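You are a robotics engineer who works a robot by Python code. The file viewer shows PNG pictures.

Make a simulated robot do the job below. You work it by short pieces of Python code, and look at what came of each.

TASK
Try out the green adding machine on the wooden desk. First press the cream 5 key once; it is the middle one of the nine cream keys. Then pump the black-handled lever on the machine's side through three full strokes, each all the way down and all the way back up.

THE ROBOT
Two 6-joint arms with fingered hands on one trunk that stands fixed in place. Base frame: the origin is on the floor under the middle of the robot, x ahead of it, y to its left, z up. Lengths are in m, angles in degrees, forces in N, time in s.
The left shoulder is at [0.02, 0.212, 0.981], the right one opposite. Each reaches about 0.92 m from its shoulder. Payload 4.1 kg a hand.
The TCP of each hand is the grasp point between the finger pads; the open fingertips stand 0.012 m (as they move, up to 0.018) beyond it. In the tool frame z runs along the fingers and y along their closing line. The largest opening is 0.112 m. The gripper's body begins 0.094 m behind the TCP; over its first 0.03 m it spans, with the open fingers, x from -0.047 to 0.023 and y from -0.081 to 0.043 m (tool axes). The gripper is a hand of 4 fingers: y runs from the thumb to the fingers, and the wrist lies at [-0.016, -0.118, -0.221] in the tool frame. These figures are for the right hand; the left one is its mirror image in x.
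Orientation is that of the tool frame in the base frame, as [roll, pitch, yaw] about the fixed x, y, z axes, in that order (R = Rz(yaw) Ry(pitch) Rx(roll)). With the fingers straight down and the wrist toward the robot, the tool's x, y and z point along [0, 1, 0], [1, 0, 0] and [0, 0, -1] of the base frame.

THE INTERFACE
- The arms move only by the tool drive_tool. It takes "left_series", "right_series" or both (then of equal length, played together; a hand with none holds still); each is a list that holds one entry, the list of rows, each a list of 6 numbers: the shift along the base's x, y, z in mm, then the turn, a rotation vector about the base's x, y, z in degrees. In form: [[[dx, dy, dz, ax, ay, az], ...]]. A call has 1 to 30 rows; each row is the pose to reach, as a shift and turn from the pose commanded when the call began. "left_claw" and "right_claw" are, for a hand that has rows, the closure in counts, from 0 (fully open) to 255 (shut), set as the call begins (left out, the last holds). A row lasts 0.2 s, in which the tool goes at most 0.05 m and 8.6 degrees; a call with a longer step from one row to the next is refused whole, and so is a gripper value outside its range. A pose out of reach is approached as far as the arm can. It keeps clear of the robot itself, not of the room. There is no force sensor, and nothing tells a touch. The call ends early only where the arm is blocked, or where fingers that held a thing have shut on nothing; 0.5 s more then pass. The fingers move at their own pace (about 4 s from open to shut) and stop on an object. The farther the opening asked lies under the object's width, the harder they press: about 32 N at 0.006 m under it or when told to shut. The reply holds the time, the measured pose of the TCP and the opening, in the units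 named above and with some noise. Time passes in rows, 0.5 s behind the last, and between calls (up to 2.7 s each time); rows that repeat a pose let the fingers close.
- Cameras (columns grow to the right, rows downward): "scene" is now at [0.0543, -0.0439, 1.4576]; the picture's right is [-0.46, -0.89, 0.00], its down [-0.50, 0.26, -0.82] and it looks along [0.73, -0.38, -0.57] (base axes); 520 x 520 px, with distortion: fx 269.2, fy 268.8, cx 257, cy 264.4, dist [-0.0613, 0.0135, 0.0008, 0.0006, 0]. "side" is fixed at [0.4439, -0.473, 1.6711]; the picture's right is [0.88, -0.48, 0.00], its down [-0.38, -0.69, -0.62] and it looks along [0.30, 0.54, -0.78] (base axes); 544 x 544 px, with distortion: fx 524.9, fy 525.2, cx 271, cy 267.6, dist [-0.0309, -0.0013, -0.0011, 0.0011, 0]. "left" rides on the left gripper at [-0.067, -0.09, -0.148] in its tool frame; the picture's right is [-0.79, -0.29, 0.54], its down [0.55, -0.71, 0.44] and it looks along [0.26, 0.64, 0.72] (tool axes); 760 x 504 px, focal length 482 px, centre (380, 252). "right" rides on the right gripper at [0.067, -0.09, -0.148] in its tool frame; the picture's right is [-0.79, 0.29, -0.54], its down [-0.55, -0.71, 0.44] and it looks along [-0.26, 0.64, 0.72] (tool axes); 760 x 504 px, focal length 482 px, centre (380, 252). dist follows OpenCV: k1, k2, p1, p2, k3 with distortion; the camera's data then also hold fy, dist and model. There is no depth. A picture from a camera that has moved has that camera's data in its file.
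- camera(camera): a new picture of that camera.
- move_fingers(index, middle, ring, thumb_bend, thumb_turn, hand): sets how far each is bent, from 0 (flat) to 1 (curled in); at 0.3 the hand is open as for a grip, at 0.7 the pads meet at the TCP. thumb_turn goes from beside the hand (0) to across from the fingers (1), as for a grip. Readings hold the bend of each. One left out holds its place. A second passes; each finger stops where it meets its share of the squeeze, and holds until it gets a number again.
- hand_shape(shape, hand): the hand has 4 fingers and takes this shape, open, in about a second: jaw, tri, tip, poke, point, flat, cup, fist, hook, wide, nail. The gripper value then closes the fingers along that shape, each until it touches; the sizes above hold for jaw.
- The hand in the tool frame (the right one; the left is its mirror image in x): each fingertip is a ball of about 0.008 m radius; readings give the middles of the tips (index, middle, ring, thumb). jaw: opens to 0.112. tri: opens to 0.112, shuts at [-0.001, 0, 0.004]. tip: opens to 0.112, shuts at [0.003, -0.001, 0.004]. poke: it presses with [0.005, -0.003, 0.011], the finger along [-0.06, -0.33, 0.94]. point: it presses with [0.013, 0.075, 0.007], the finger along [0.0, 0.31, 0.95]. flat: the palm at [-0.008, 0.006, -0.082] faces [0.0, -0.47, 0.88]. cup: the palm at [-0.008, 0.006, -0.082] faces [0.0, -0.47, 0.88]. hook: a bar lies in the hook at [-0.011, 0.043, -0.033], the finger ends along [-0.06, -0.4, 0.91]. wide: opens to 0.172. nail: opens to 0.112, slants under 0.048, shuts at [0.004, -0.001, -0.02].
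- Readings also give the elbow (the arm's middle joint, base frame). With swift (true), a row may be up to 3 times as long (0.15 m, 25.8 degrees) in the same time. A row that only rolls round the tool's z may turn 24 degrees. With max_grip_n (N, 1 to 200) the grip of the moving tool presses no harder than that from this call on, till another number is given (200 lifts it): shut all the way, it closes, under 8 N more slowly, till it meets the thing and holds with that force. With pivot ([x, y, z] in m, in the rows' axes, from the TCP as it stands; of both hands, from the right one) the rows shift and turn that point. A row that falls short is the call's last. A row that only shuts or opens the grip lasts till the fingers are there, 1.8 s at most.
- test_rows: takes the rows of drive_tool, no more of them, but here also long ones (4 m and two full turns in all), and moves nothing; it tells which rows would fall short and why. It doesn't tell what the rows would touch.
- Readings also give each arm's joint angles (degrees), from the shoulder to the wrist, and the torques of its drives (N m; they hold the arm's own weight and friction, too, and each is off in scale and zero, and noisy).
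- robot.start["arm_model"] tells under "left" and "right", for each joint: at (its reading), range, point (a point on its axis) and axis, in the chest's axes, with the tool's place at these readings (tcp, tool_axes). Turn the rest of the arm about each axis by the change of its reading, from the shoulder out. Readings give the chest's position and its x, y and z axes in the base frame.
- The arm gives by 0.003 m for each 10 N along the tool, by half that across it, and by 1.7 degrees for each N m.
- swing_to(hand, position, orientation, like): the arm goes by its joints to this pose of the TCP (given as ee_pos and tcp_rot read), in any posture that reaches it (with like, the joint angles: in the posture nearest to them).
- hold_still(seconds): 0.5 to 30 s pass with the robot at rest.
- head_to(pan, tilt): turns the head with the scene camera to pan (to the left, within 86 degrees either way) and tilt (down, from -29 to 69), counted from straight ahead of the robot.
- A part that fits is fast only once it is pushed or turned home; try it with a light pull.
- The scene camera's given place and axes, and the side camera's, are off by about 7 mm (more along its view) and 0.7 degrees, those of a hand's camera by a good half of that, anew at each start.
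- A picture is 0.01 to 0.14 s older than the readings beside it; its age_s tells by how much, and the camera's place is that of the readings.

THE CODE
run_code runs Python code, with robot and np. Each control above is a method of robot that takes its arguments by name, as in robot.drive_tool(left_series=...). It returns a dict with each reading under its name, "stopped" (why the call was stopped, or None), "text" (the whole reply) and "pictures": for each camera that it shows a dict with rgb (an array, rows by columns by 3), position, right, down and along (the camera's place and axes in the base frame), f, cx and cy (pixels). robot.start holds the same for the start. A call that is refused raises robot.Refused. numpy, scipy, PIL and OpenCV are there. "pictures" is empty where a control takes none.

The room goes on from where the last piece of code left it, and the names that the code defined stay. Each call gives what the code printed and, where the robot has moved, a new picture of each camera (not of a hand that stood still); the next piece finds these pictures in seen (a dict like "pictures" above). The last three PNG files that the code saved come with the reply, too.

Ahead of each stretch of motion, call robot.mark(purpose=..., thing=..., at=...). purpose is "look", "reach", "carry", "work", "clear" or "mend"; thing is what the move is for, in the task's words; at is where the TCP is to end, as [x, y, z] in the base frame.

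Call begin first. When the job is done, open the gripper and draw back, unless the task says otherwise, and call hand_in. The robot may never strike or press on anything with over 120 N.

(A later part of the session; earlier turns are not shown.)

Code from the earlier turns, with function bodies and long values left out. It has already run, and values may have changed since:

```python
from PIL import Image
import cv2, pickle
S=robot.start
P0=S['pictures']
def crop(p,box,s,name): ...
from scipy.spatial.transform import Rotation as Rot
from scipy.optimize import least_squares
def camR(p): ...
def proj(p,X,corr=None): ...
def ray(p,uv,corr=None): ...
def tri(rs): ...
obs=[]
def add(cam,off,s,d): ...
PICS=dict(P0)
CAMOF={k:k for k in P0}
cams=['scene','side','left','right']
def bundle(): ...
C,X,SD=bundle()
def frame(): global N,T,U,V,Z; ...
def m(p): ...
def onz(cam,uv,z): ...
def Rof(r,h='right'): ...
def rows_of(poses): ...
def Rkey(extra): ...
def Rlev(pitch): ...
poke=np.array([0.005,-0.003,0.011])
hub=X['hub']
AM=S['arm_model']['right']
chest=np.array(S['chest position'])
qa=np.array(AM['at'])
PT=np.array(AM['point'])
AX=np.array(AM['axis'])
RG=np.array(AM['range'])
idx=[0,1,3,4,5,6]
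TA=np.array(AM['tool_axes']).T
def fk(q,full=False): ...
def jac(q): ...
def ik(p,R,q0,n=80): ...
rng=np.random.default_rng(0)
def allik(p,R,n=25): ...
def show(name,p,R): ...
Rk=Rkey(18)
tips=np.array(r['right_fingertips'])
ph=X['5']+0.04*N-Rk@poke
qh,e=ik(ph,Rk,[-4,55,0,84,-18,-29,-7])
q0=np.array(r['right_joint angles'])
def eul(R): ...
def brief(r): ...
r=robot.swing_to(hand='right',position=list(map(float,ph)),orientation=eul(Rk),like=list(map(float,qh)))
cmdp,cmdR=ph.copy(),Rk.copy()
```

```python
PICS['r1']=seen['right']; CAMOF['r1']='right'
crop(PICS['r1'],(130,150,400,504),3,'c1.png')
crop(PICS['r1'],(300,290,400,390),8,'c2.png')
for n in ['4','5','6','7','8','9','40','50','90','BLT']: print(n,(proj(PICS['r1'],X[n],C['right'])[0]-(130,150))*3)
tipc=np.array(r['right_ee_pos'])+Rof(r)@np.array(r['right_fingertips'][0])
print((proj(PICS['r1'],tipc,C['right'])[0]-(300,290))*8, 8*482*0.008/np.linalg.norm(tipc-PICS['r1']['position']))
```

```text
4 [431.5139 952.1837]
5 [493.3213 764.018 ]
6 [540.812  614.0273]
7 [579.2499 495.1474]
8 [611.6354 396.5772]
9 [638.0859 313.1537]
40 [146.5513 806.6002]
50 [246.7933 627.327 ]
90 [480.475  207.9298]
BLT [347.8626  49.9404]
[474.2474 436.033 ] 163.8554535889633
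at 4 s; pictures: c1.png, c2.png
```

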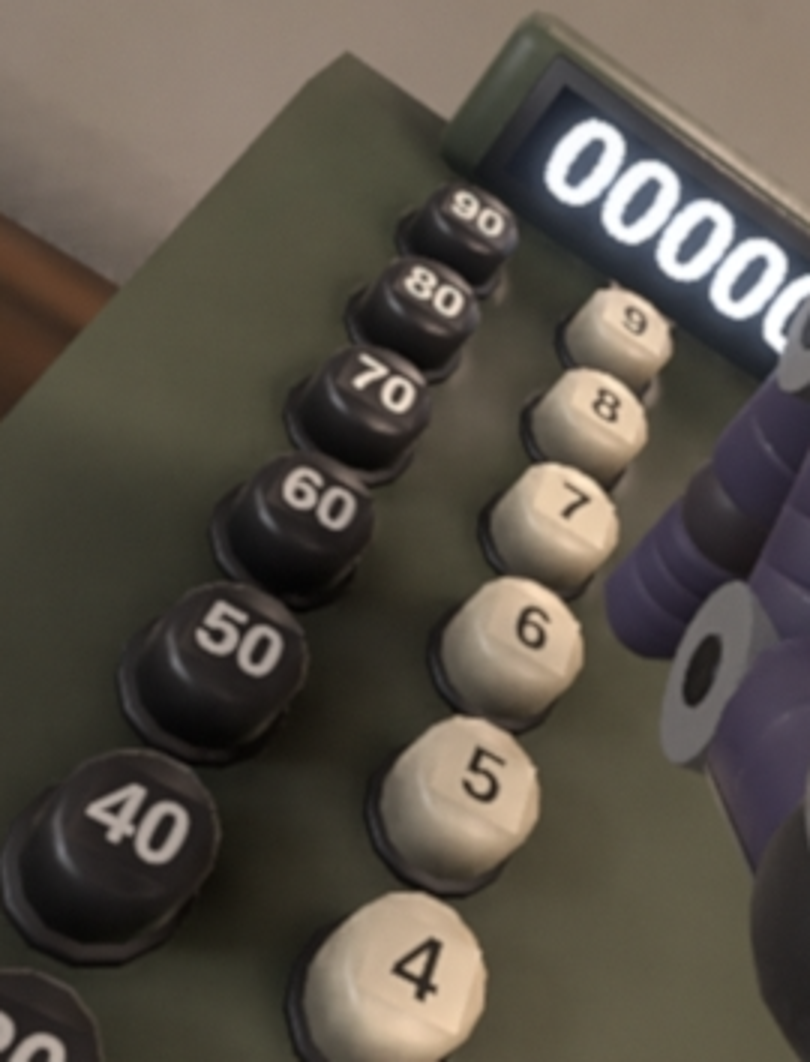

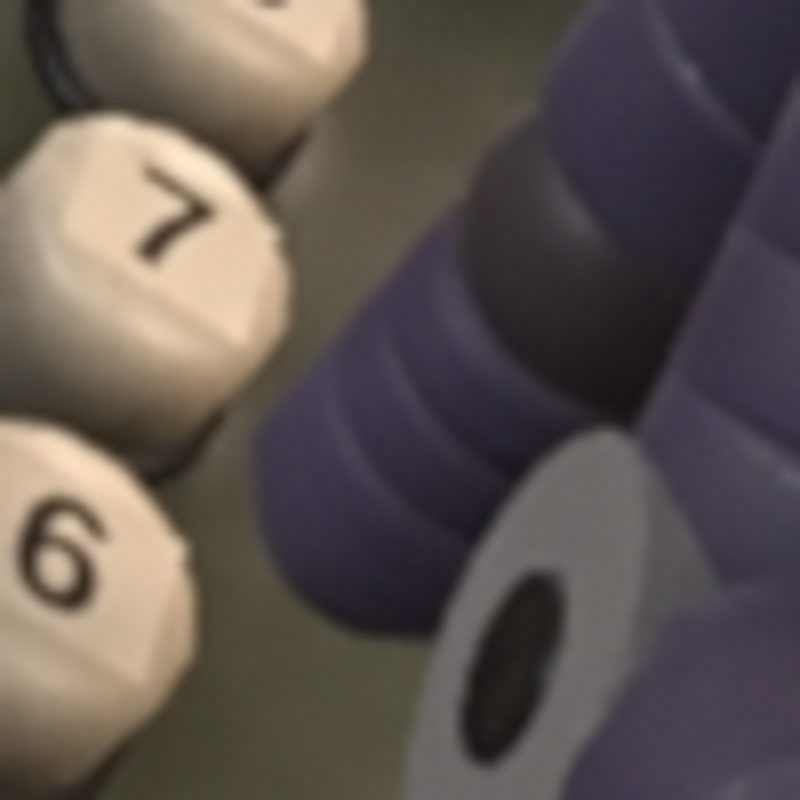

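```python
add('r1',(130,150),3,{4:(420,969),5:(483,775),6:(533,628),7:(572,503),8:(606,406),9:(634,322),40:(139,824),50:(240,639),60:(319,500),70:(383,386),80:(433,292),90:(477,214),'BLT':(347,51)})
known=[('r1',tipc,np.array([300,290])+np.array([412,478])/8,1.2)]
def bundle():
    names=sorted({o[1] for o in obs if sum(q[1]==o[1] for q in obs)>1})
    X0=np.array([tri([ray(PICS[c],uv) for c,n,uv in obs if n==nm]) for nm in names])
    def res(v):
        C={c:v[6*i:6*i+6] for i,c in enumerate(cams)}; X=v[24:].reshape(-1,3); r=[]
        for c in PICS:
            oo=[o for o in obs if o[0]==c and o[1] in names]
            if not oo: continue
            w=np.array([0.35 if (o[1].isdigit() or o[1]=='C') else 0.8 for o in oo])*(1 if c in cams else 1.8)
            r+=list(((proj(PICS[c],X[[names.index(o[1]) for o in oo]],C[CAMOF[c]])-np.array([o[2] for o in oo]))/w[:,None]).ravel())
        for c,P,uv,w in known: r+=list((proj(PICS[c],P,C[CAMOF[c]])[0]-uv)/w)
        for c in cams:
            k=1 if c in('scene','side') else 0.55
            r+=list(C[c][:3]/(np.array([.004,.004,.007])*k))+list(C[c][3:]/(np.radians(0.45)*k))
        return np.array(r)
    s=least_squares(res,np.r_[np.zeros(24),X0.ravel()],x_scale=0.01)
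    C={c:s.x[6*i:6*i+6] for i,c in enumerate(cams)}; X=dict(zip(names,s.x[24:].reshape(-1,3)))
    cov=np.linalg.inv(s.jac.T@s.jac); sd=np.sqrt(np.diag(cov))[24:].reshape(-1,3)
    print('rms',np.sqrt(np.mean(s.fun**2)))
    for c in cams: print(c,C[c][:3]*1000,np.degrees(C[c][3:]))
    return C,X,dict(zip(names,sd))
old5=X['5'].copy()
C,X,SD=bundle(); frame()
for n in ['1','5','9','50','C','FLT','FRT','FRB','BLT','hub','Lbot','Ltop']: print(n,X[n],m(X[n]),SD[n])
B=np.array([T,V,N])
print('shift',B@(X['5']-old5),'tip ball rel. key',B@(tipc-X['5']))
```

```text
rms 0.4554218702859794
scene [-1.9644  2.2627 -5.3262] [-0.3627 -0.3283  0.0002]
side [2.8497 1.0597 7.7658] [0.0373 0.5707 0.1265]
left [-0.8182 -1.6421 -0.4302] [ 0.2414 -0.1039 -0.0045]
right [ 3.8635 -0.5105  0.7163] [ 0.0323 -0.1041 -0.4896]
yaw 19.413510960575984 slope 19.70626256326996 pitch 0.02977753331230037
1 [ 0.6838 -0.1779  0.833 ] [ 0.5857 -0.3951  0.833 ] [0.0015 0.0006 0.0013]
5 [ 0.7892 -0.1409  0.8734] [ 0.6975 -0.3952  0.8734] [0.0016 0.0005 0.0009]
9 [ 0.8952 -0.1035  0.9133] [ 0.8099 -0.3951  0.9133] [0.0018 0.0006 0.0007]
50 [ 0.7762 -0.1032  0.8727] [ 0.6977 -0.3554  0.8727] [0.0016 0.0005 0.0009]
C [ 0.7208 -0.2254  0.8396] [ 0.6049 -0.4522  0.8396] [0.0016 0.0006 0.0013]
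FLT [ 0.6395 -0.1053  0.8128] [ 0.5681 -0.3119  0.8128] [0.0018 0.001  0.0024]
FRT [ 0.7004 -0.2732  0.8114] [ 0.5698 -0.4905  0.8114] [0.0018 0.0009 0.0021]
FRB [ 0.6999 -0.2727  0.763 ] [ 0.5694 -0.4899  0.763 ] [0.0019 0.0009 0.0024]
BLT [0.9408 0.0013 0.9087] [ 0.8877 -0.3114  0.9087] [0.0023 0.0011 0.0012]
hub [ 0.889  -0.2252  0.8471] [ 0.7636 -0.5079  0.8471] [0.0034 0.001  0.0034]
Lbot [ 0.8945 -0.221   0.9338] [ 0.7702 -0.5058  0.9338] [0.003  0.0009 0.0023]
Ltop [ 0.891  -0.2215  1.0146] [ 0.7667 -0.505   1.0146] [0.0034 0.0017 0.0038]
shift [ 0.0013 -0.0017 -0.0003] tip ball rel. key [-0.0007  0.0017  0.048 ]
at 4 s; pictures: none, as the robot has not moved
```

```python
def drive(poses,**kw):
    global cmdp,cmdR
    r=robot.drive_tool(right_series=rows_of(poses),**kw)
    cmdp,cmdR=poses[-1][0].copy(),poses[-1][1].copy()
    brief(r); return r
pcontact=cmdp+(X['5']+0.008*N-tipc)
ps=[(pcontact+h*N,Rk) for h in (0.028,0.014,0.005,0.0005,-0.0025,-0.005)]
print(robot.test_rows(right_series=rows_of(ps))['text'])
robot.mark(purpose='work',thing='cream 5 key',at=list(map(float,ps[-1][0])))
r=drive(ps)
p=robot.camera(camera='right')['pictures']['right']
crop(p,(200,130,480,440),3,'c1.png')
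for n in ['4','5','6','50']: print(n,(proj(p,X[n],C['right'])[0]-(200,130))*3,(proj(p,X[n]-0.005*N,C['right'])[0]-(200,130))*3)
print(B@(np.array(r['right_ee_pos'])+Rof(r)@np.array(r['right_fingertips'][0])-X['5']-0.008*N))
```

```text
every row is in reach
right fingertips at the last pose, as now bent (base frame): [[0.788, -0.14, 0.877], [0.759, -0.168, 0.897], [0.755, -0.187, 0.902], [0.757, -0.15, 0.913]]
stopped None t 5.5
  ee_pos [0.7867, -0.147, 0.8806]
  tcp_rot [142.5, 0.0, 109.4]
  grip_width 0.0002
  bend [0.71, 0.91, 0.94, 1.0, 1.0]
  fingertips [[0.0053, -0.0004, 0.0032], [-0.0104, -0.016, -0.0354], [-0.0261, -0.0212, -0.0447], [0.0072, -0.0044, -0.0455]]
  joint angles [-3.6, 55.0, 0.0, 83.2, -19.0, -28.1, -6.8]
  joint torques [-6.54, -19.19, 0.46, -4.71, -0.75, -1.22, 0.06]
  lag uvz mm [-1.2346  0.0071  1.2315] rot [-0.0001 -0.063   0.1389]
4 [398.2304 875.4473] [373.5432 895.6397]
5 [445.3512 679.3506] [423.2834 699.4708]
6 [479.3155 531.9875] [459.4701 551.4295]
50 [177.0539 515.9152] [157.4938 539.4048]
[-0.0011  0.0004 -0.0029]
at 6 s; pictures: scene, right, side, c1.png
```

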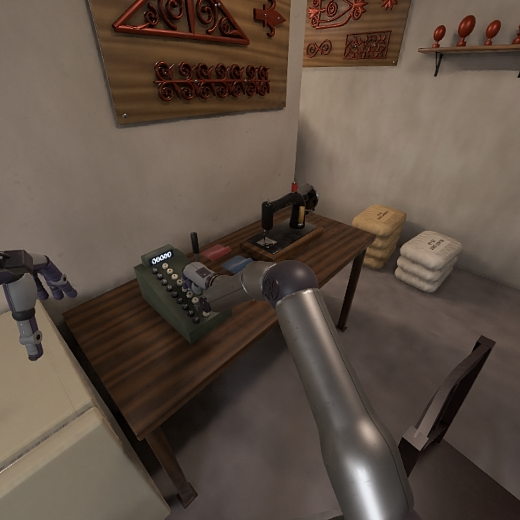

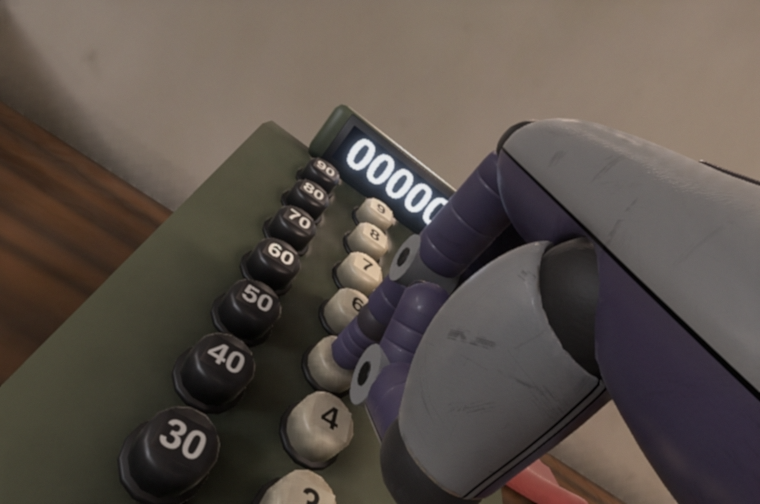

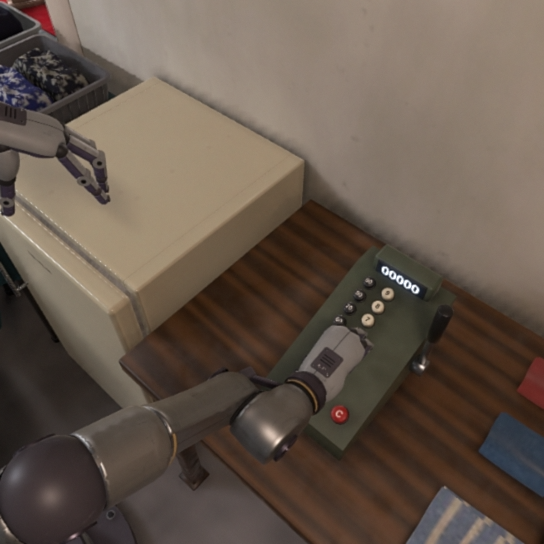

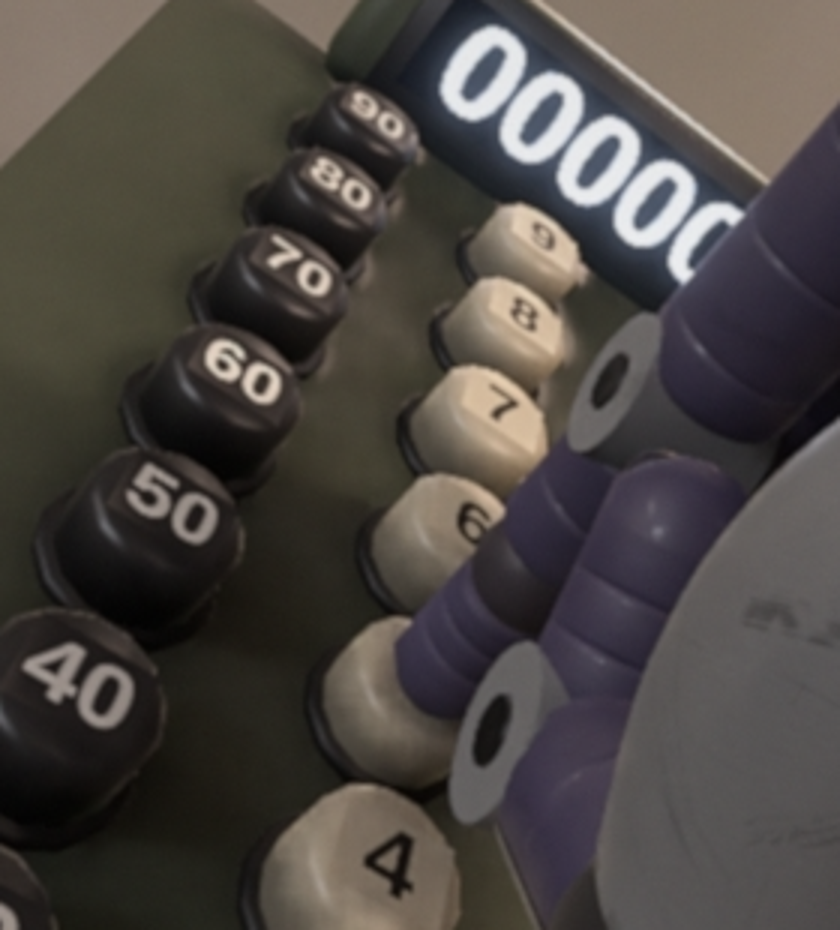

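```python
pk1=p; rk1=r
ps=[(pcontact+h*N,Rk) for h in (-0.007,-0.009)]
robot.mark(purpose='work',thing='cream 5 key',at=list(map(float,ps[-1][0])))
r=drive(ps)
p=robot.camera(camera='right')['pictures']['right']
crop(p,(200,130,480,440),3,'c1.png')
print(B@(np.array(r['right_ee_pos'])+Rof(r)@np.array(r['right_fingertips'][0])-X['5']-0.008*N))
print('torque per N along normal',jac(np.array(r['right_joint angles']))[:3].T@(-N))
```

```text
stopped None t 6.2
  ee_pos [0.7888, -0.1475, 0.8772]
  tcp_rot [142.5, -0.1, 109.5]
  grip_width 0.0002
  bend [0.71, 0.91, 0.94, 1.0, 1.0]
  fingertips [[0.0066, 0.0001, 0.0042], [-0.0104, -0.016, -0.0354], [-0.0261, -0.0212, -0.0447], [0.0072, -0.0044, -0.0455]]
  joint angles [-3.5, 55.4, 0.0, 83.0, -19.2, -28.4, -6.7]
  joint torques [-6.24, -18.3, 0.47, -4.1, -0.66, -0.97, -0.02]
  lag uvz mm [-0.769  -1.1624  1.5972] rot [ 0.1    -0.0631  0.2388]
[ 0.0003  0.0005 -0.0075]
torque per N along normal [ 0.1755  0.6731  0.3161  0.0303  0.1782 -0.0136]
at 6 s; pictures: scene, side, c1.png
```

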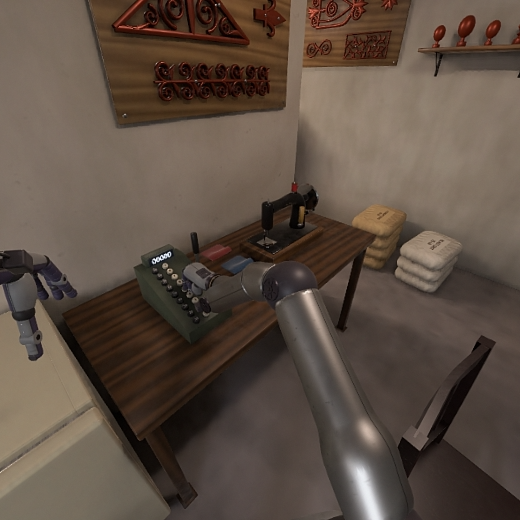

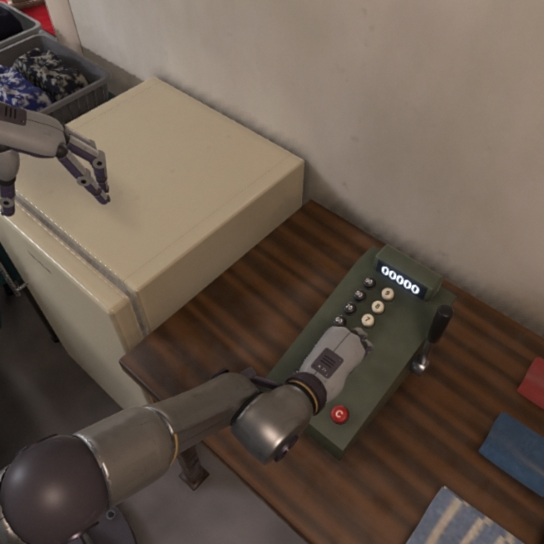

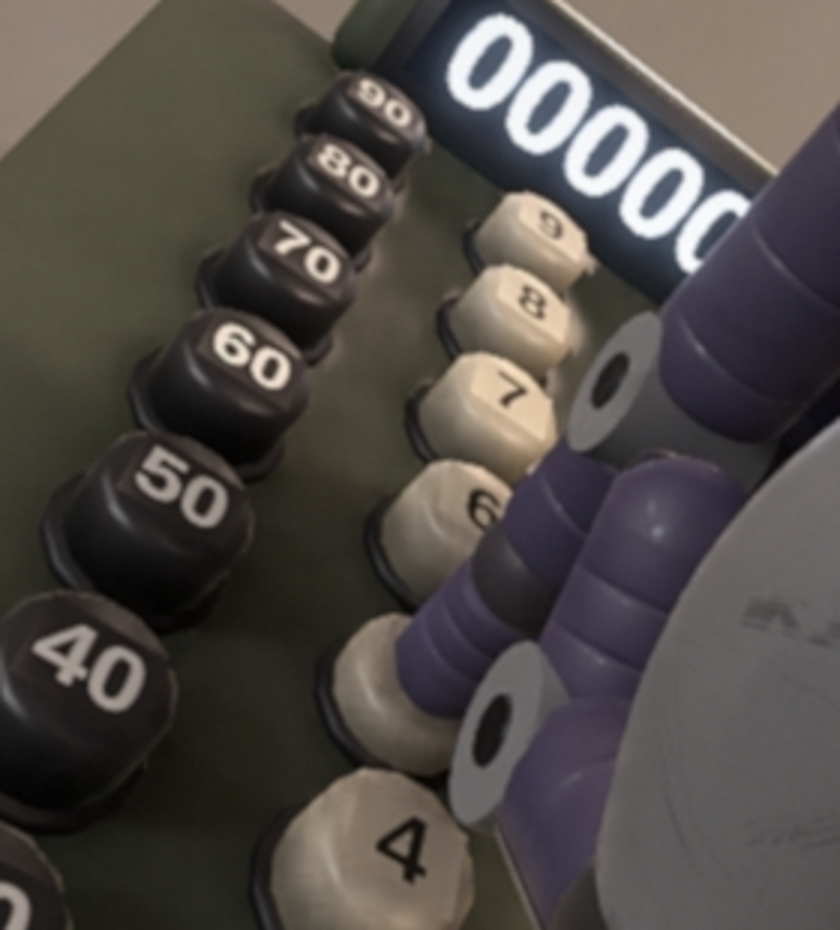

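```python
pk2=p; rk2=r
ps=[(pcontact+h*N,Rk) for h in (-0.0105,-0.012)]
robot.mark(purpose='work',thing='cream 5 key',at=list(map(float,ps[-1][0])))
r=drive(ps)
p=robot.camera(camera='right')['pictures']['right']
crop(p,(200,130,480,440),3,'c1.png')
for rr in (rk1,rk2,r): print(B@(np.array(rr['right_ee_pos'])-pcontact))
```

```text
stopped None t 6.8
  ee_pos [0.7894, -0.1456, 0.8766]
  tcp_rot [142.3, -0.1, 109.5]
  grip_width 0.0002
  bend [0.72, 0.91, 0.94, 1.0, 1.0]
  fingertips [[0.0061, -0.0012, 0.0033], [-0.0104, -0.016, -0.0354], [-0.0261, -0.0212, -0.0447], [0.0072, -0.0044, -0.0455]]
  joint angles [-3.5, 55.7, 0.0, 82.8, -19.2, -28.6, -6.7]
  joint torques [-6.01, -15.15, 0.52, -3.23, -0.72, -0.27, -0.04]
  lag uvz mm [-0.5832  0.4301  3.8215] rot [ 0.0998 -0.2631  0.2387]
[-0.0007  0.     -0.0034]
[-0.0002 -0.0012 -0.0072]
[ 0.0007  0.0004 -0.0082]
at 7 s; pictures: scene, side, c1.png
```

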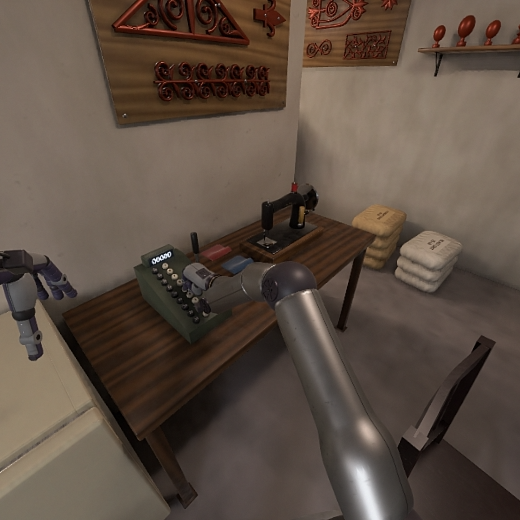

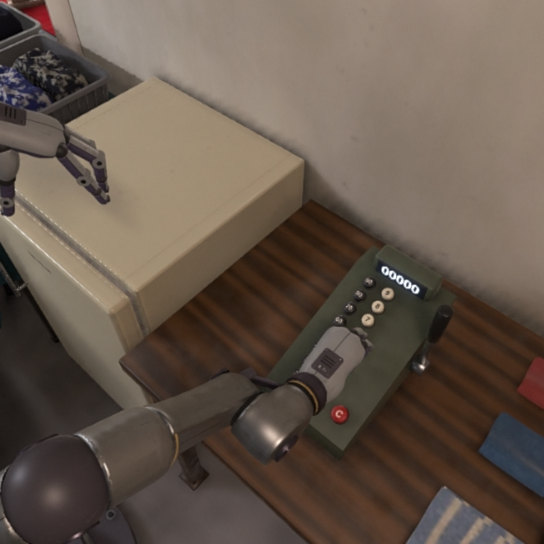

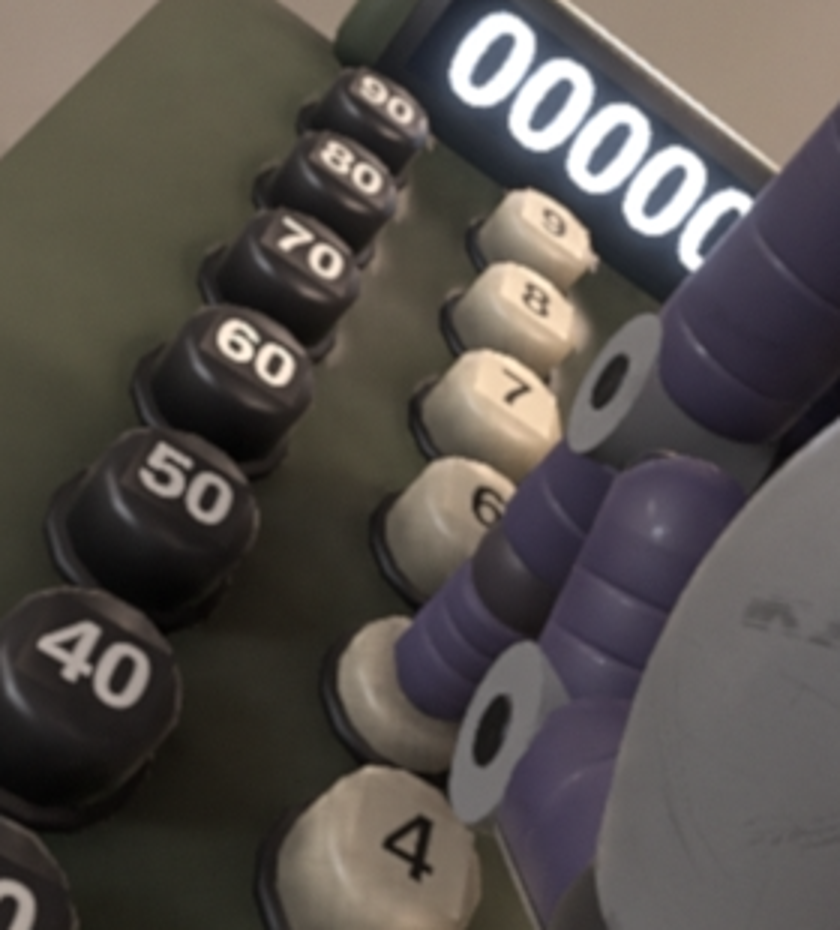

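```python
def w(u,v,z): return u*U+v*V+z*Z
hub=w(0.766,-0.506,0.847); rad=0.138
def ldir(a): a=np.radians(a); return Z*np.cos(a)-U*np.sin(a)
PIT=22
Rg=Rlev(PIT); pre=hub+rad*Z-0.055*Rg[:,2]-0.004*Rg[:,0]
def sm(t): t=np.clip(t,0,1); return t*t*(3-2*t)
def bez(P,t): return (1-t)**3*P[0]+3*(1-t)**2*t*P[1]+3*(1-t)*t*t*P[2]+t**3*P[3]
def slerp(Ra,Rb,s): return Rot.from_rotvec(s*Rot.from_matrix(Rb@Ra.T).as_rotvec()).as_matrix()@Ra
def trap(t,a=0.2):
    t=np.clip(t,0,1); vm=1/(1-a)
    return vm*t*t/(2*a) if t<a else (1-vm*(1-t)**2/(2*a) if t>1-a else vm*(t-a/2))
n=17
Pb=[cmdp,cmdp+0.07*N,pre-0.02*U+0.02*V,pre]
ps=[(bez(Pb,1-(1-k/n)**1.3),slerp(Rk,Rg,trap((k-2)/(n-2)))) for k in range(1,n+1)]
def chk(ps,q=None):
    q=np.array(r['right_joint angles']) if q is None else q; pp,RR=cmdp,cmdR
    for p_,R_ in ps:
        q,e=ik(p_,R_,q); J=jac(q); J[3:]*=0.3
        print(m(p_),np.round(q),'err %.4f smin %.3f step %.3f %.1f'%(e,np.linalg.svd(J)[1][-1],np.linalg.norm(p_-pp),np.degrees(Rot.from_matrix(R_@RR.T).magnitude()))); pp,RR=p_,R_
arc=[(hub+rad*ldir(a),Rlev(PIT-min(a,60)*0.3)) for a in (-3,10,20,30,40,50,60,70,80)]
chk(ps+arc)
print(robot.test_rows(right_series=rows_of(ps+arc))['text'])
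```

```text
[ 0.6921 -0.4015  0.8877] [ -4.  54.   0.  83. -19. -27.  -7.] err 0.0000 smin 0.067 step 0.016 0.0
[ 0.6889 -0.4054  0.9021] [ -4.  52.   0.  84. -19. -26.  -6.] err 0.0000 smin 0.064 step 0.015 0.0
[ 0.687  -0.4113  0.9158] [ -4.  51.   0.  84. -20. -25.  -5.] err 0.0000 smin 0.062 step 0.015 1.3
[ 0.6862 -0.4186  0.9287] [ -4.  50.   0.  83. -17. -25.  -3.] err 0.0000 smin 0.062 step 0.015 3.9
[ 0.6863 -0.427   0.9408] [ -4.  49.   0.  83. -12. -25.  -1.] err 0.0000 smin 0.063 step 0.015 6.5
[ 0.6872 -0.436   0.9518] [ -4.  49.   0.  82.  -6. -26.   0.] err 0.0000 smin 0.064 step 0.014 7.8
[ 0.6887 -0.4453  0.9618] [ -4.  49.   0.  80.   1. -26.   1.] err 0.0000 smin 0.062 step 0.014 7.8
[ 0.6907 -0.4546  0.9707] [ -5.  49.   0.  78.   8. -26.   1.] err 0.0000 smin 0.058 step 0.013 7.8
[ 0.6932 -0.4637  0.9784] [ -5.  49.   0.  76.  16. -26.   1.] err 0.0000 smin 0.054 step 0.012 7.8
[ 0.6958 -0.4722  0.9849] [ -5.  50.   0.  73.  25. -26.  -0.] err 0.0000 smin 0.048 step 0.011 7.8
[ 0.6987 -0.4799  0.9903] [ -5.  50.   0.  69.  35. -25.  -2.] err 0.0000 smin 0.044 step 0.010 7.8
[ 0.7016 -0.4869  0.9945] [ -5.  51.   0.  66.  45. -25.  -5.] err 0.0000 smin 0.041 step 0.009 7.8
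[ 0.7045 -0.4928  0.9977] [ -5.  52.   0.  62.  55. -26.  -8.] err 0.0000 smin 0.041 step 0.007 7.8
[ 0.7073 -0.4977  0.9999] [ -5.  52.   0.  59.  65. -27. -11.] err 0.0000 smin 0.042 step 0.006 7.8
[ 0.7098 -0.5016  1.0012] [ -5.  53.   0.  56.  73. -28. -13.] err 0.0000 smin 0.044 step 0.005 6.5
[ 0.712  -0.5044  1.0018] [ -5.  54.   0.  54.  78. -29. -15.] err 0.0000 smin 0.045 step 0.004 3.9
[ 0.7135 -0.506   1.0019] [ -5.  55.   0.  52.  80. -30. -16.] err 0.0000 smin 0.045 step 0.002 1.3
[ 0.7732 -0.506   0.9848] [ -3.  71.   0.  21. 109. -29. -50.] err 0.0000 smin 0.028 step 0.062 0.9
[ 0.742  -0.506   0.9829] [ -5.  61.   0.  44.  78. -28. -13.] err 0.0000 smin 0.041 step 0.031 3.9
[ 0.7188 -0.506   0.9767] [ -6.  58.   0.  57.  59. -32.   9.] err 0.0000 smin 0.051 step 0.024 3.0
[ 0.697  -0.506   0.9665] [ -6.  56.   0.  67.  45. -38.  26.] err 0.0000 smin 0.066 step 0.024 3.0
[ 0.6773 -0.506   0.9527] [ -5.  55.   0.  76.  36. -45.  39.] err 0.0000 smin 0.083 step 0.024 3.0
[ 0.6603 -0.506   0.9357] [ -4.  56.   0.  82.  29. -53.  48.] err 0.0000 smin 0.099 step 0.024 3.0
[ 0.6465 -0.506   0.916 ] [ -3.  58.   0.  86.  24. -60.  55.] err 0.0000 smin 0.114 step 0.024 3.0
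[ 0.6363 -0.506   0.8942] [ -1.  60.   0.  88.  22. -63.  57.] err 0.0000 smin 0.121 step 0.024 0.0
[ 0.6301 -0.506   0.871 ] [ -0.  62.   0.  89.  20. -66.  59.] err 0.0000 smin 0.126 step 0.024 0.0
every row is in reach
right fingertips at the last pose, as now bent (base frame): [[0.765, -0.266, 0.877], [0.724, -0.265, 0.862], [0.711, -0.264, 0.847], [0.719, -0.279, 0.881]]
at 7 s; pictures: scene, side
```

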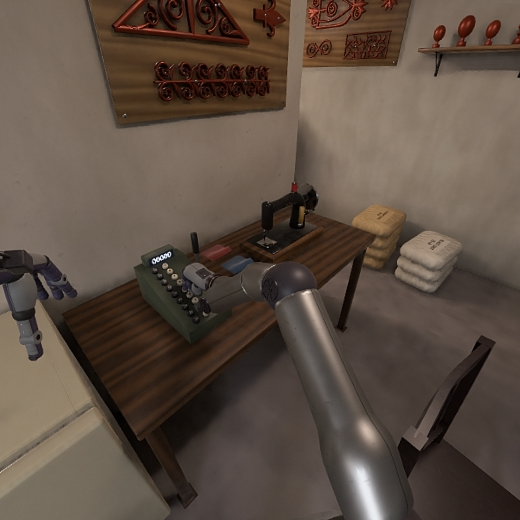

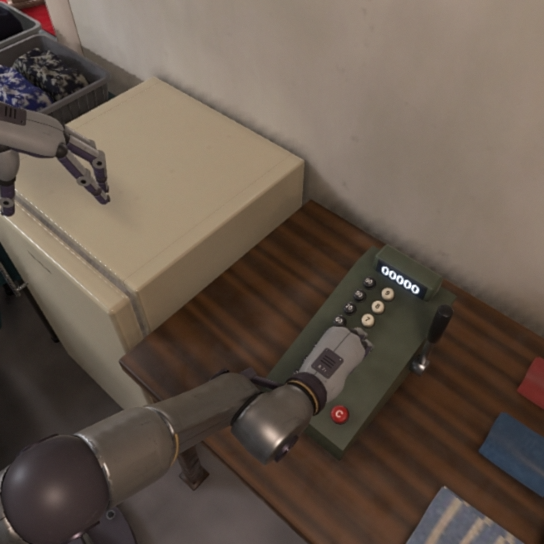

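```python
for pit in (5,10,14,18,22,26):
    q=np.array([-5,55,0,52,80,-30,-16.]); out=[]
    for du in np.arange(-0.03,0.03,0.002):
        q,e=ik(hub+rad*Z+du*U,Rlev(pit),q,200)
        if abs(du)<1e-6: J=jac(q); J[3:]*=0.3; print(pit,np.round(q),np.linalg.svd(J)[1][-1],end=' ')
        if e>3e-4: break
    print('limit',round(du,3))
```

```text
5 [ -6.  69.   0.  39.  51. -31.  20.] 0.044187112095935406 limit 0.028
10 [ -6.  68.   0.  37.  64. -28.   4.] 0.03748453788768697 limit 0.028
14 [ -5.  67.   0.  34.  77. -27. -11.] 0.034457291293825694 limit 0.028
18 [ -4.  67.   0.  31.  89. -27. -26.] 0.033539041393366074 limit 0.026
22 [ -4.  68.   0.  27. 101. -28. -40.] 0.03336663446324217 limit 0.02
26 [ -3.  69.   0.  22. 112. -31. -54.] 0.03112588367008954 limit 0.014
at 7 s; pictures: none, as the robot has not moved
```

```python
PIT=18
Rg=Rlev(PIT); pre=hub+rad*Z-0.055*Rg[:,2]-0.004*Rg[:,0]
Pb=[cmdp,cmdp+0.07*N,pre-0.02*U+0.02*V,pre]
ps=[(bez(Pb,1-(1-k/n)**1.3),slerp(Rk,Rg,trap((k-2)/(n-2)))) for k in range(1,n+1)]
t=robot.test_rows(right_series=rows_of(ps))['text']; print(t)
assert t.startswith('every')
robot.mark(purpose='reach',thing='black-handled lever',at=list(map(float,pre)))
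r=drive(ps)
```

```text
every row is in reach
right fingertips at the last pose, as now bent (base frame): [[0.844, -0.238, 1.003], [0.8, -0.238, 0.999], [0.785, -0.238, 0.986], [0.8, -0.25, 1.019]]
stopped None t 10.7
  ee_pos [0.8391, -0.2403, 0.9978]
  tcp_rot [-179.8, -72.1, 19.3]
  grip_width 0.0002
  bend [0.71, 0.91, 0.94, 1.0, 1.0]
  fingertips [[0.006, -0.0004, 0.0046], [-0.0104, -0.016, -0.0354], [-0.0261, -0.0212, -0.0447], [0.0072, -0.0044, -0.0455]]
  joint angles [-5.9, 54.6, 0.0, 57.4, 65.9, -31.1, 1.4]
  joint torques [-7.24, -20.77, 0.47, -6.33, -0.75, -0.37, -0.09]
  lag uvz mm [-0.9352  0.4594 -0.3917] rot [ 0.0615 -0.1001  0.0768]
at 11 s; pictures: scene, right, side
```

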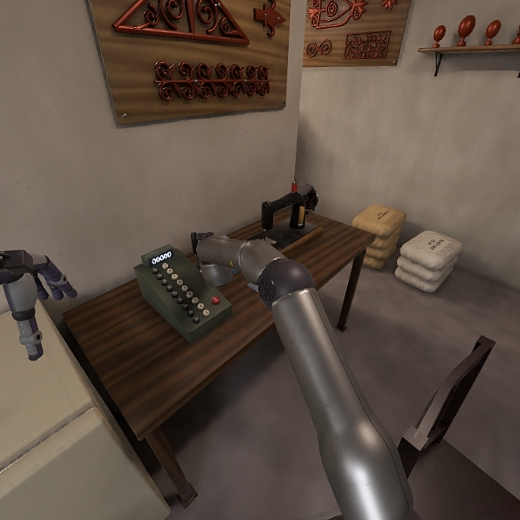

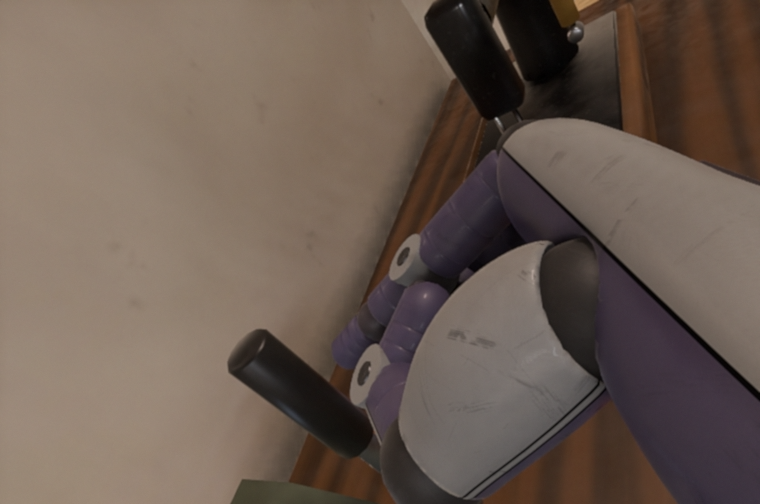

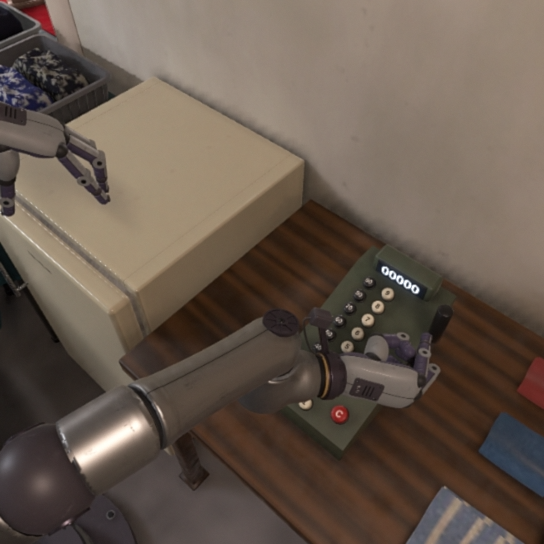

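```python
PICS['r2']=seen['right']; CAMOF['r2']='right'
r=robot.hand_shape(shape='tip',hand='right'); brief(r)
def avg(cam,n=4):
    pp=[robot.camera(camera=cam)['pictures'][cam] for i in range(n)]
    p=dict(pp[-1]); p['rgb']=np.mean([q['rgb'] for q in pp],0).astype(np.uint8); return p
crop(PICS['r2'],(210,310,410,504),5,'c1.png')
a=Image.fromarray(P0['scene']['rgb']).crop((140,245,230,330)).resize((720,680),Image.BICUBIC)
b=Image.fromarray(seen['scene']['rgb']).crop((140,245,230,330)).resize((720,680),Image.BICUBIC)
Image.fromarray(np.hstack([a,b])).save('c2.png')
for n_ in ['Ltop','Lbot']: print((proj(PICS['r2'],X[n_],C['right'])[0]-(210,310))*5)
```

```text
stopped None t 11.6
  ee_pos [0.8394, -0.2402, 0.9978]
  tcp_rot [179.9, -72.1, 19.7]
  grip_width 0.103
  bend [0.32, 0.91, 0.94, 0.33, 0.98]
  fingertips [[0.0122, 0.0609, 0.0033], [-0.0104, -0.016, -0.0354], [-0.0261, -0.0212, -0.0447], [0.0, -0.062, 0.0023]]
  joint angles [-5.9, 54.6, 0.0, 57.3, 65.9, -31.1, 1.3]
  joint torques [-7.23, -21.2, 0.47, -5.81, -0.86, -0.43, -0.03]
  lag uvz mm [-0.619   0.454  -0.3917] rot [-0.0306 -0.1001  0.1914]
[186.6565 177.9644]
[730.1565 627.31  ]
at 12 s; pictures: scene, right, side, c1.png, c2.png
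```

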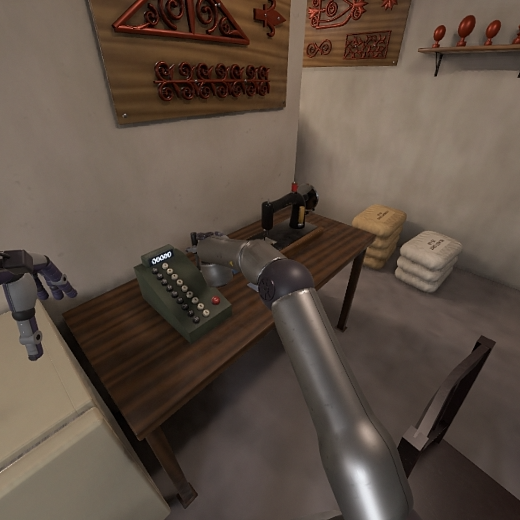

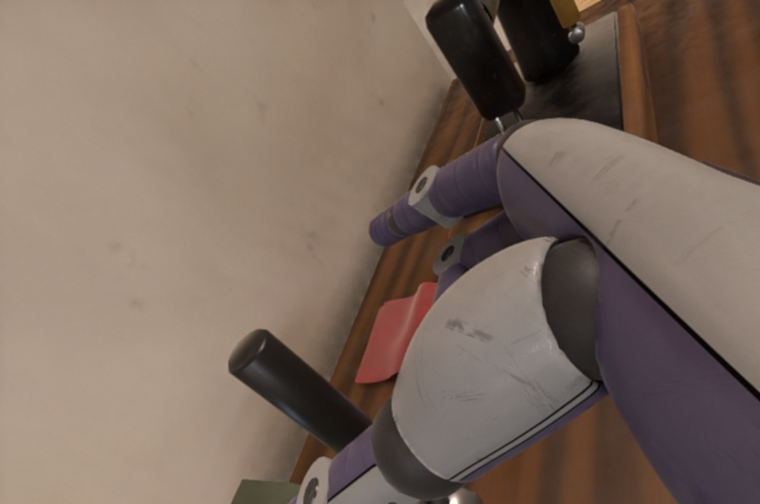

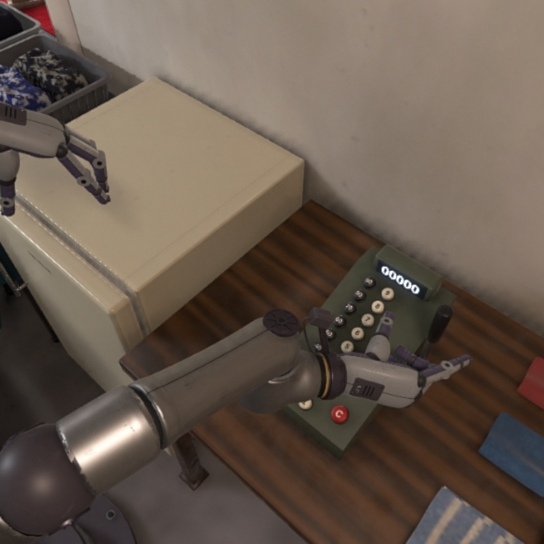

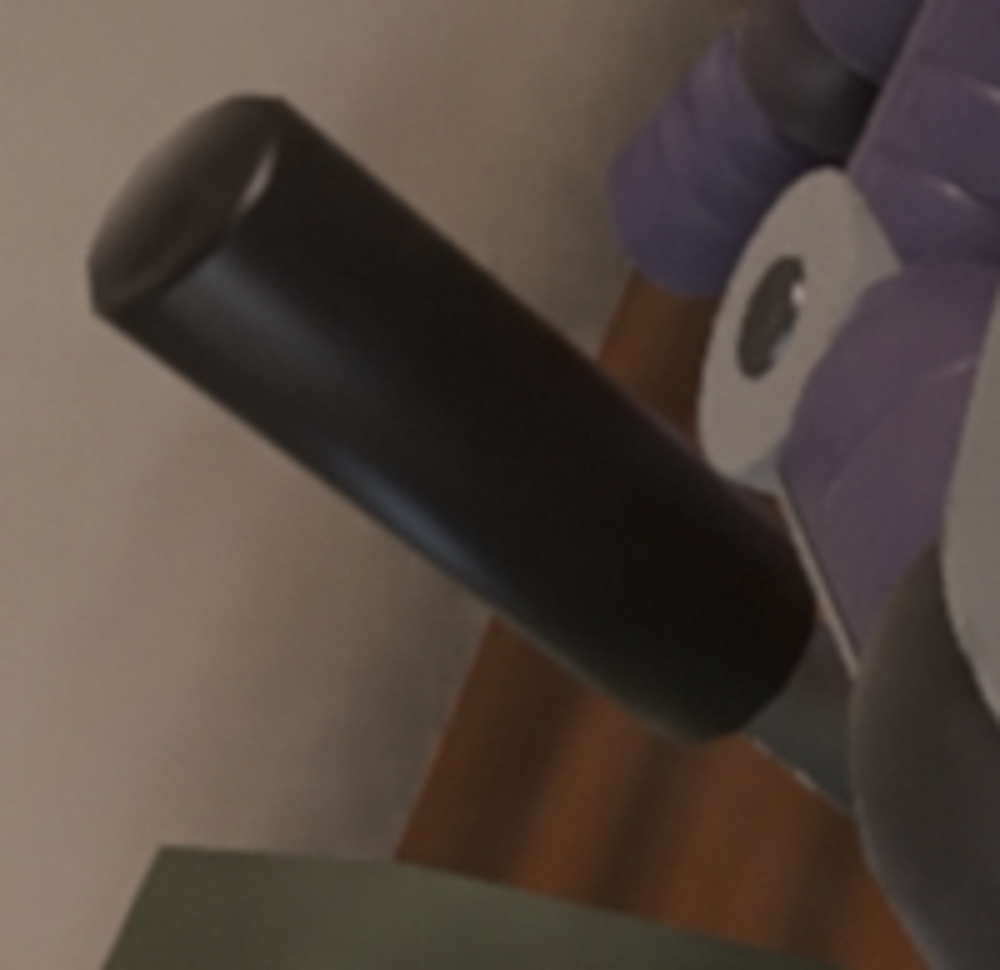

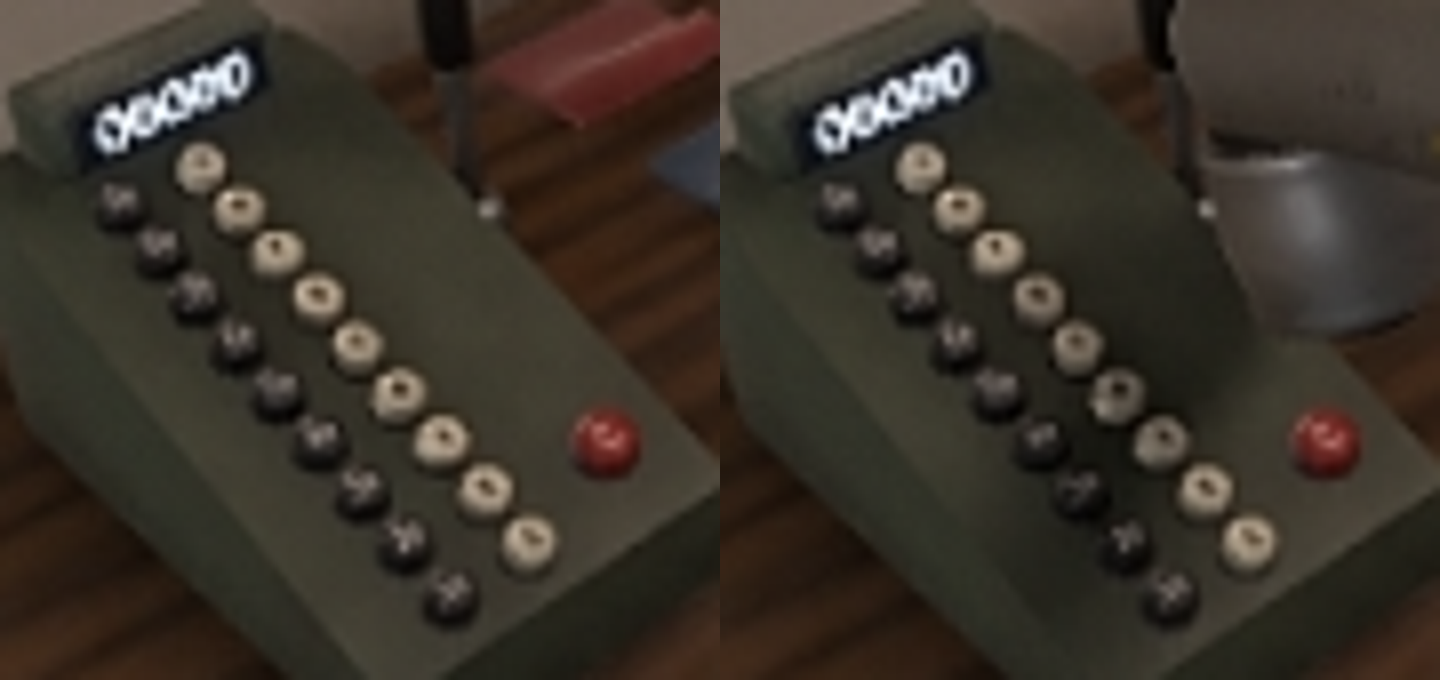

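```python
PICS['r3']=seen['right']; CAMOF['r3']='right'
add('r2',(210,310),5,{'Ltop':(180,192),'Lbot':(725,635),'BRT':(162,846)})
add('side',(390,280),9,{'BRT':(603,148)})
C,X,SD=bundle(); frame()
for n_ in ['5','FRT','BRT','hub','Lbot','Ltop']: print(n_,m(X[n_]),SD[n_])
sil=[]
def adds(cam,off,s,kind,pts):
    for v in pts: sil.append((cam,kind,np.array(off)+np.array(v)/s))
adds('r2',(210,310),5,0,[(300,112),(560,335),(690,450),(110,322),(480,600),(620,703)])
adds('right',(180,0),7,0,[(397,5),(335,180),(590,5),(480,235)]); adds('right',(180,0),7,1,[(335,255),(225,525),(418,300),(310,540)])
adds('side',(390,280),9,0,[(425,265),(345,470),(560,320),(445,535)]); adds('side',(390,280),9,1,[(325,560),(280,660),(388,590),(335,710)])
adds('scene',(120,220),7,0,[(496,105),(514,220),(540,100),(553,215)])
def rs(v):
    P=w(v[0],v[1],0.98); d0=ldir(v[2]); o=[]
    for cam,k,uv in sil:
        c,d=ray(PICS[cam],uv,C[CAMOF[cam]]); nn=np.cross(d,d0); nn/=np.linalg.norm(nn)
        o.append((abs((P-c)@nn)-v[3+k])/np.linalg.norm(P-c)*PICS[cam]['f'])
    return o
s=least_squares(rs,[0.767,-0.506,1,0.012,0.008],x_scale=[.01,.01,3,.01,.01]); print(s.x,np.round(s.fun,1)); LV=s.x
def cyl(c,ax,rr,n=24):
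    e1=np.cross(ax,V if abs(ax@V)<.9 else Z); e1/=np.linalg.norm(e1); e2=np.cross(ax,e1)
    return np.array([c+rr*(np.cos(t)*e1+np.sin(t)*e2) for t in np.linspace(0,2*np.pi,n+1)])
def overlay(p,cam,box,s,curves):
    im=np.array(Image.fromarray(p['rgb']).crop(box).resize(((box[2]-box[0])*s,(box[3]-box[1])*s),Image.BICUBIC))
    im=(255*(im/255.)**0.7).astype(np.uint8)
    for cv in curves:
        uv=(proj(p,cv,C[cam])-box[:2])*s; cv2.polylines(im,[np.round(uv).astype(np.int32)],False,(0,255,0),1)
    return im
A0=LV[2]
hub=w(LV[0],LV[1],0.98)+ldir(A0)*(0.847-0.98)/ldir(A0)[2]; print(m(hub))
def levcurves(a): return [cyl(hub+ldir(a)*0.166,ldir(a),LV[3]),cyl(hub+ldir(a)*0.087,ldir(a),LV[3]),cyl(hub+0.011*V,V,0.016),cyl(hub-0.011*V,V,0.016),np.array([hub,hub+0.166*ldir(a)])]
cv=levcurves(A0)
Image.fromarray(np.hstack([overlay(P0['side'],'side',(390,280,470,390),8,cv),overlay(P0['right'],'right',(190,10,280,120),8,cv)])).save('c1.png')
Image.fromarray(overlay(PICS['r3'],'right',(210,310,520,560),4,cv)).save('c2.png')
```

```text
rms 0.45090032430985005
scene [-1.9891  2.277  -5.0509] [-0.3481 -0.3476 -0.0198]
side [2.8446 0.6623 7.9181] [0.0224 0.5777 0.0869]
left [-0.8481 -1.6766 -0.3047] [ 0.2399 -0.121  -0.0226]
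right [ 3.8436 -0.4554  1.0136] [ 0.0838 -0.1131 -0.492 ]
yaw 19.44759408208291 slope 19.732887424303943 pitch 0.029776881109247914
5 [ 0.6976 -0.3956  0.8734] [0.0014 0.0004 0.0009]
FRT [ 0.5699 -0.4908  0.8114] [0.0015 0.0008 0.002 ]
BRT [ 0.8916 -0.4906  0.9057] [0.0037 0.0011 0.0029]
hub [ 0.7638 -0.5083  0.8472] [0.0032 0.0009 0.0034]
Lbot [ 0.7708 -0.5061  0.9334] [0.0026 0.0005 0.0021]
Ltop [ 0.7677 -0.5051  1.0139] [0.0024 0.0006 0.0015]
[ 0.7688 -0.5054 -0.165   0.0114  0.0062] [ 0.5  0.2 -0.5  0.6  0.6  0.3 -0.6 -1.5  0.1 -0.6 -0.2 -0.4  0.4  0.2  0.4 -0.9 -0.2 -0.8  0.1 -0.1 -0.3  0.3 -0.6 -0.5  0.3 -0.2]
[ 0.7684 -0.5054  0.847 ]
at 12 s; pictures: c1.png, c2.png
```

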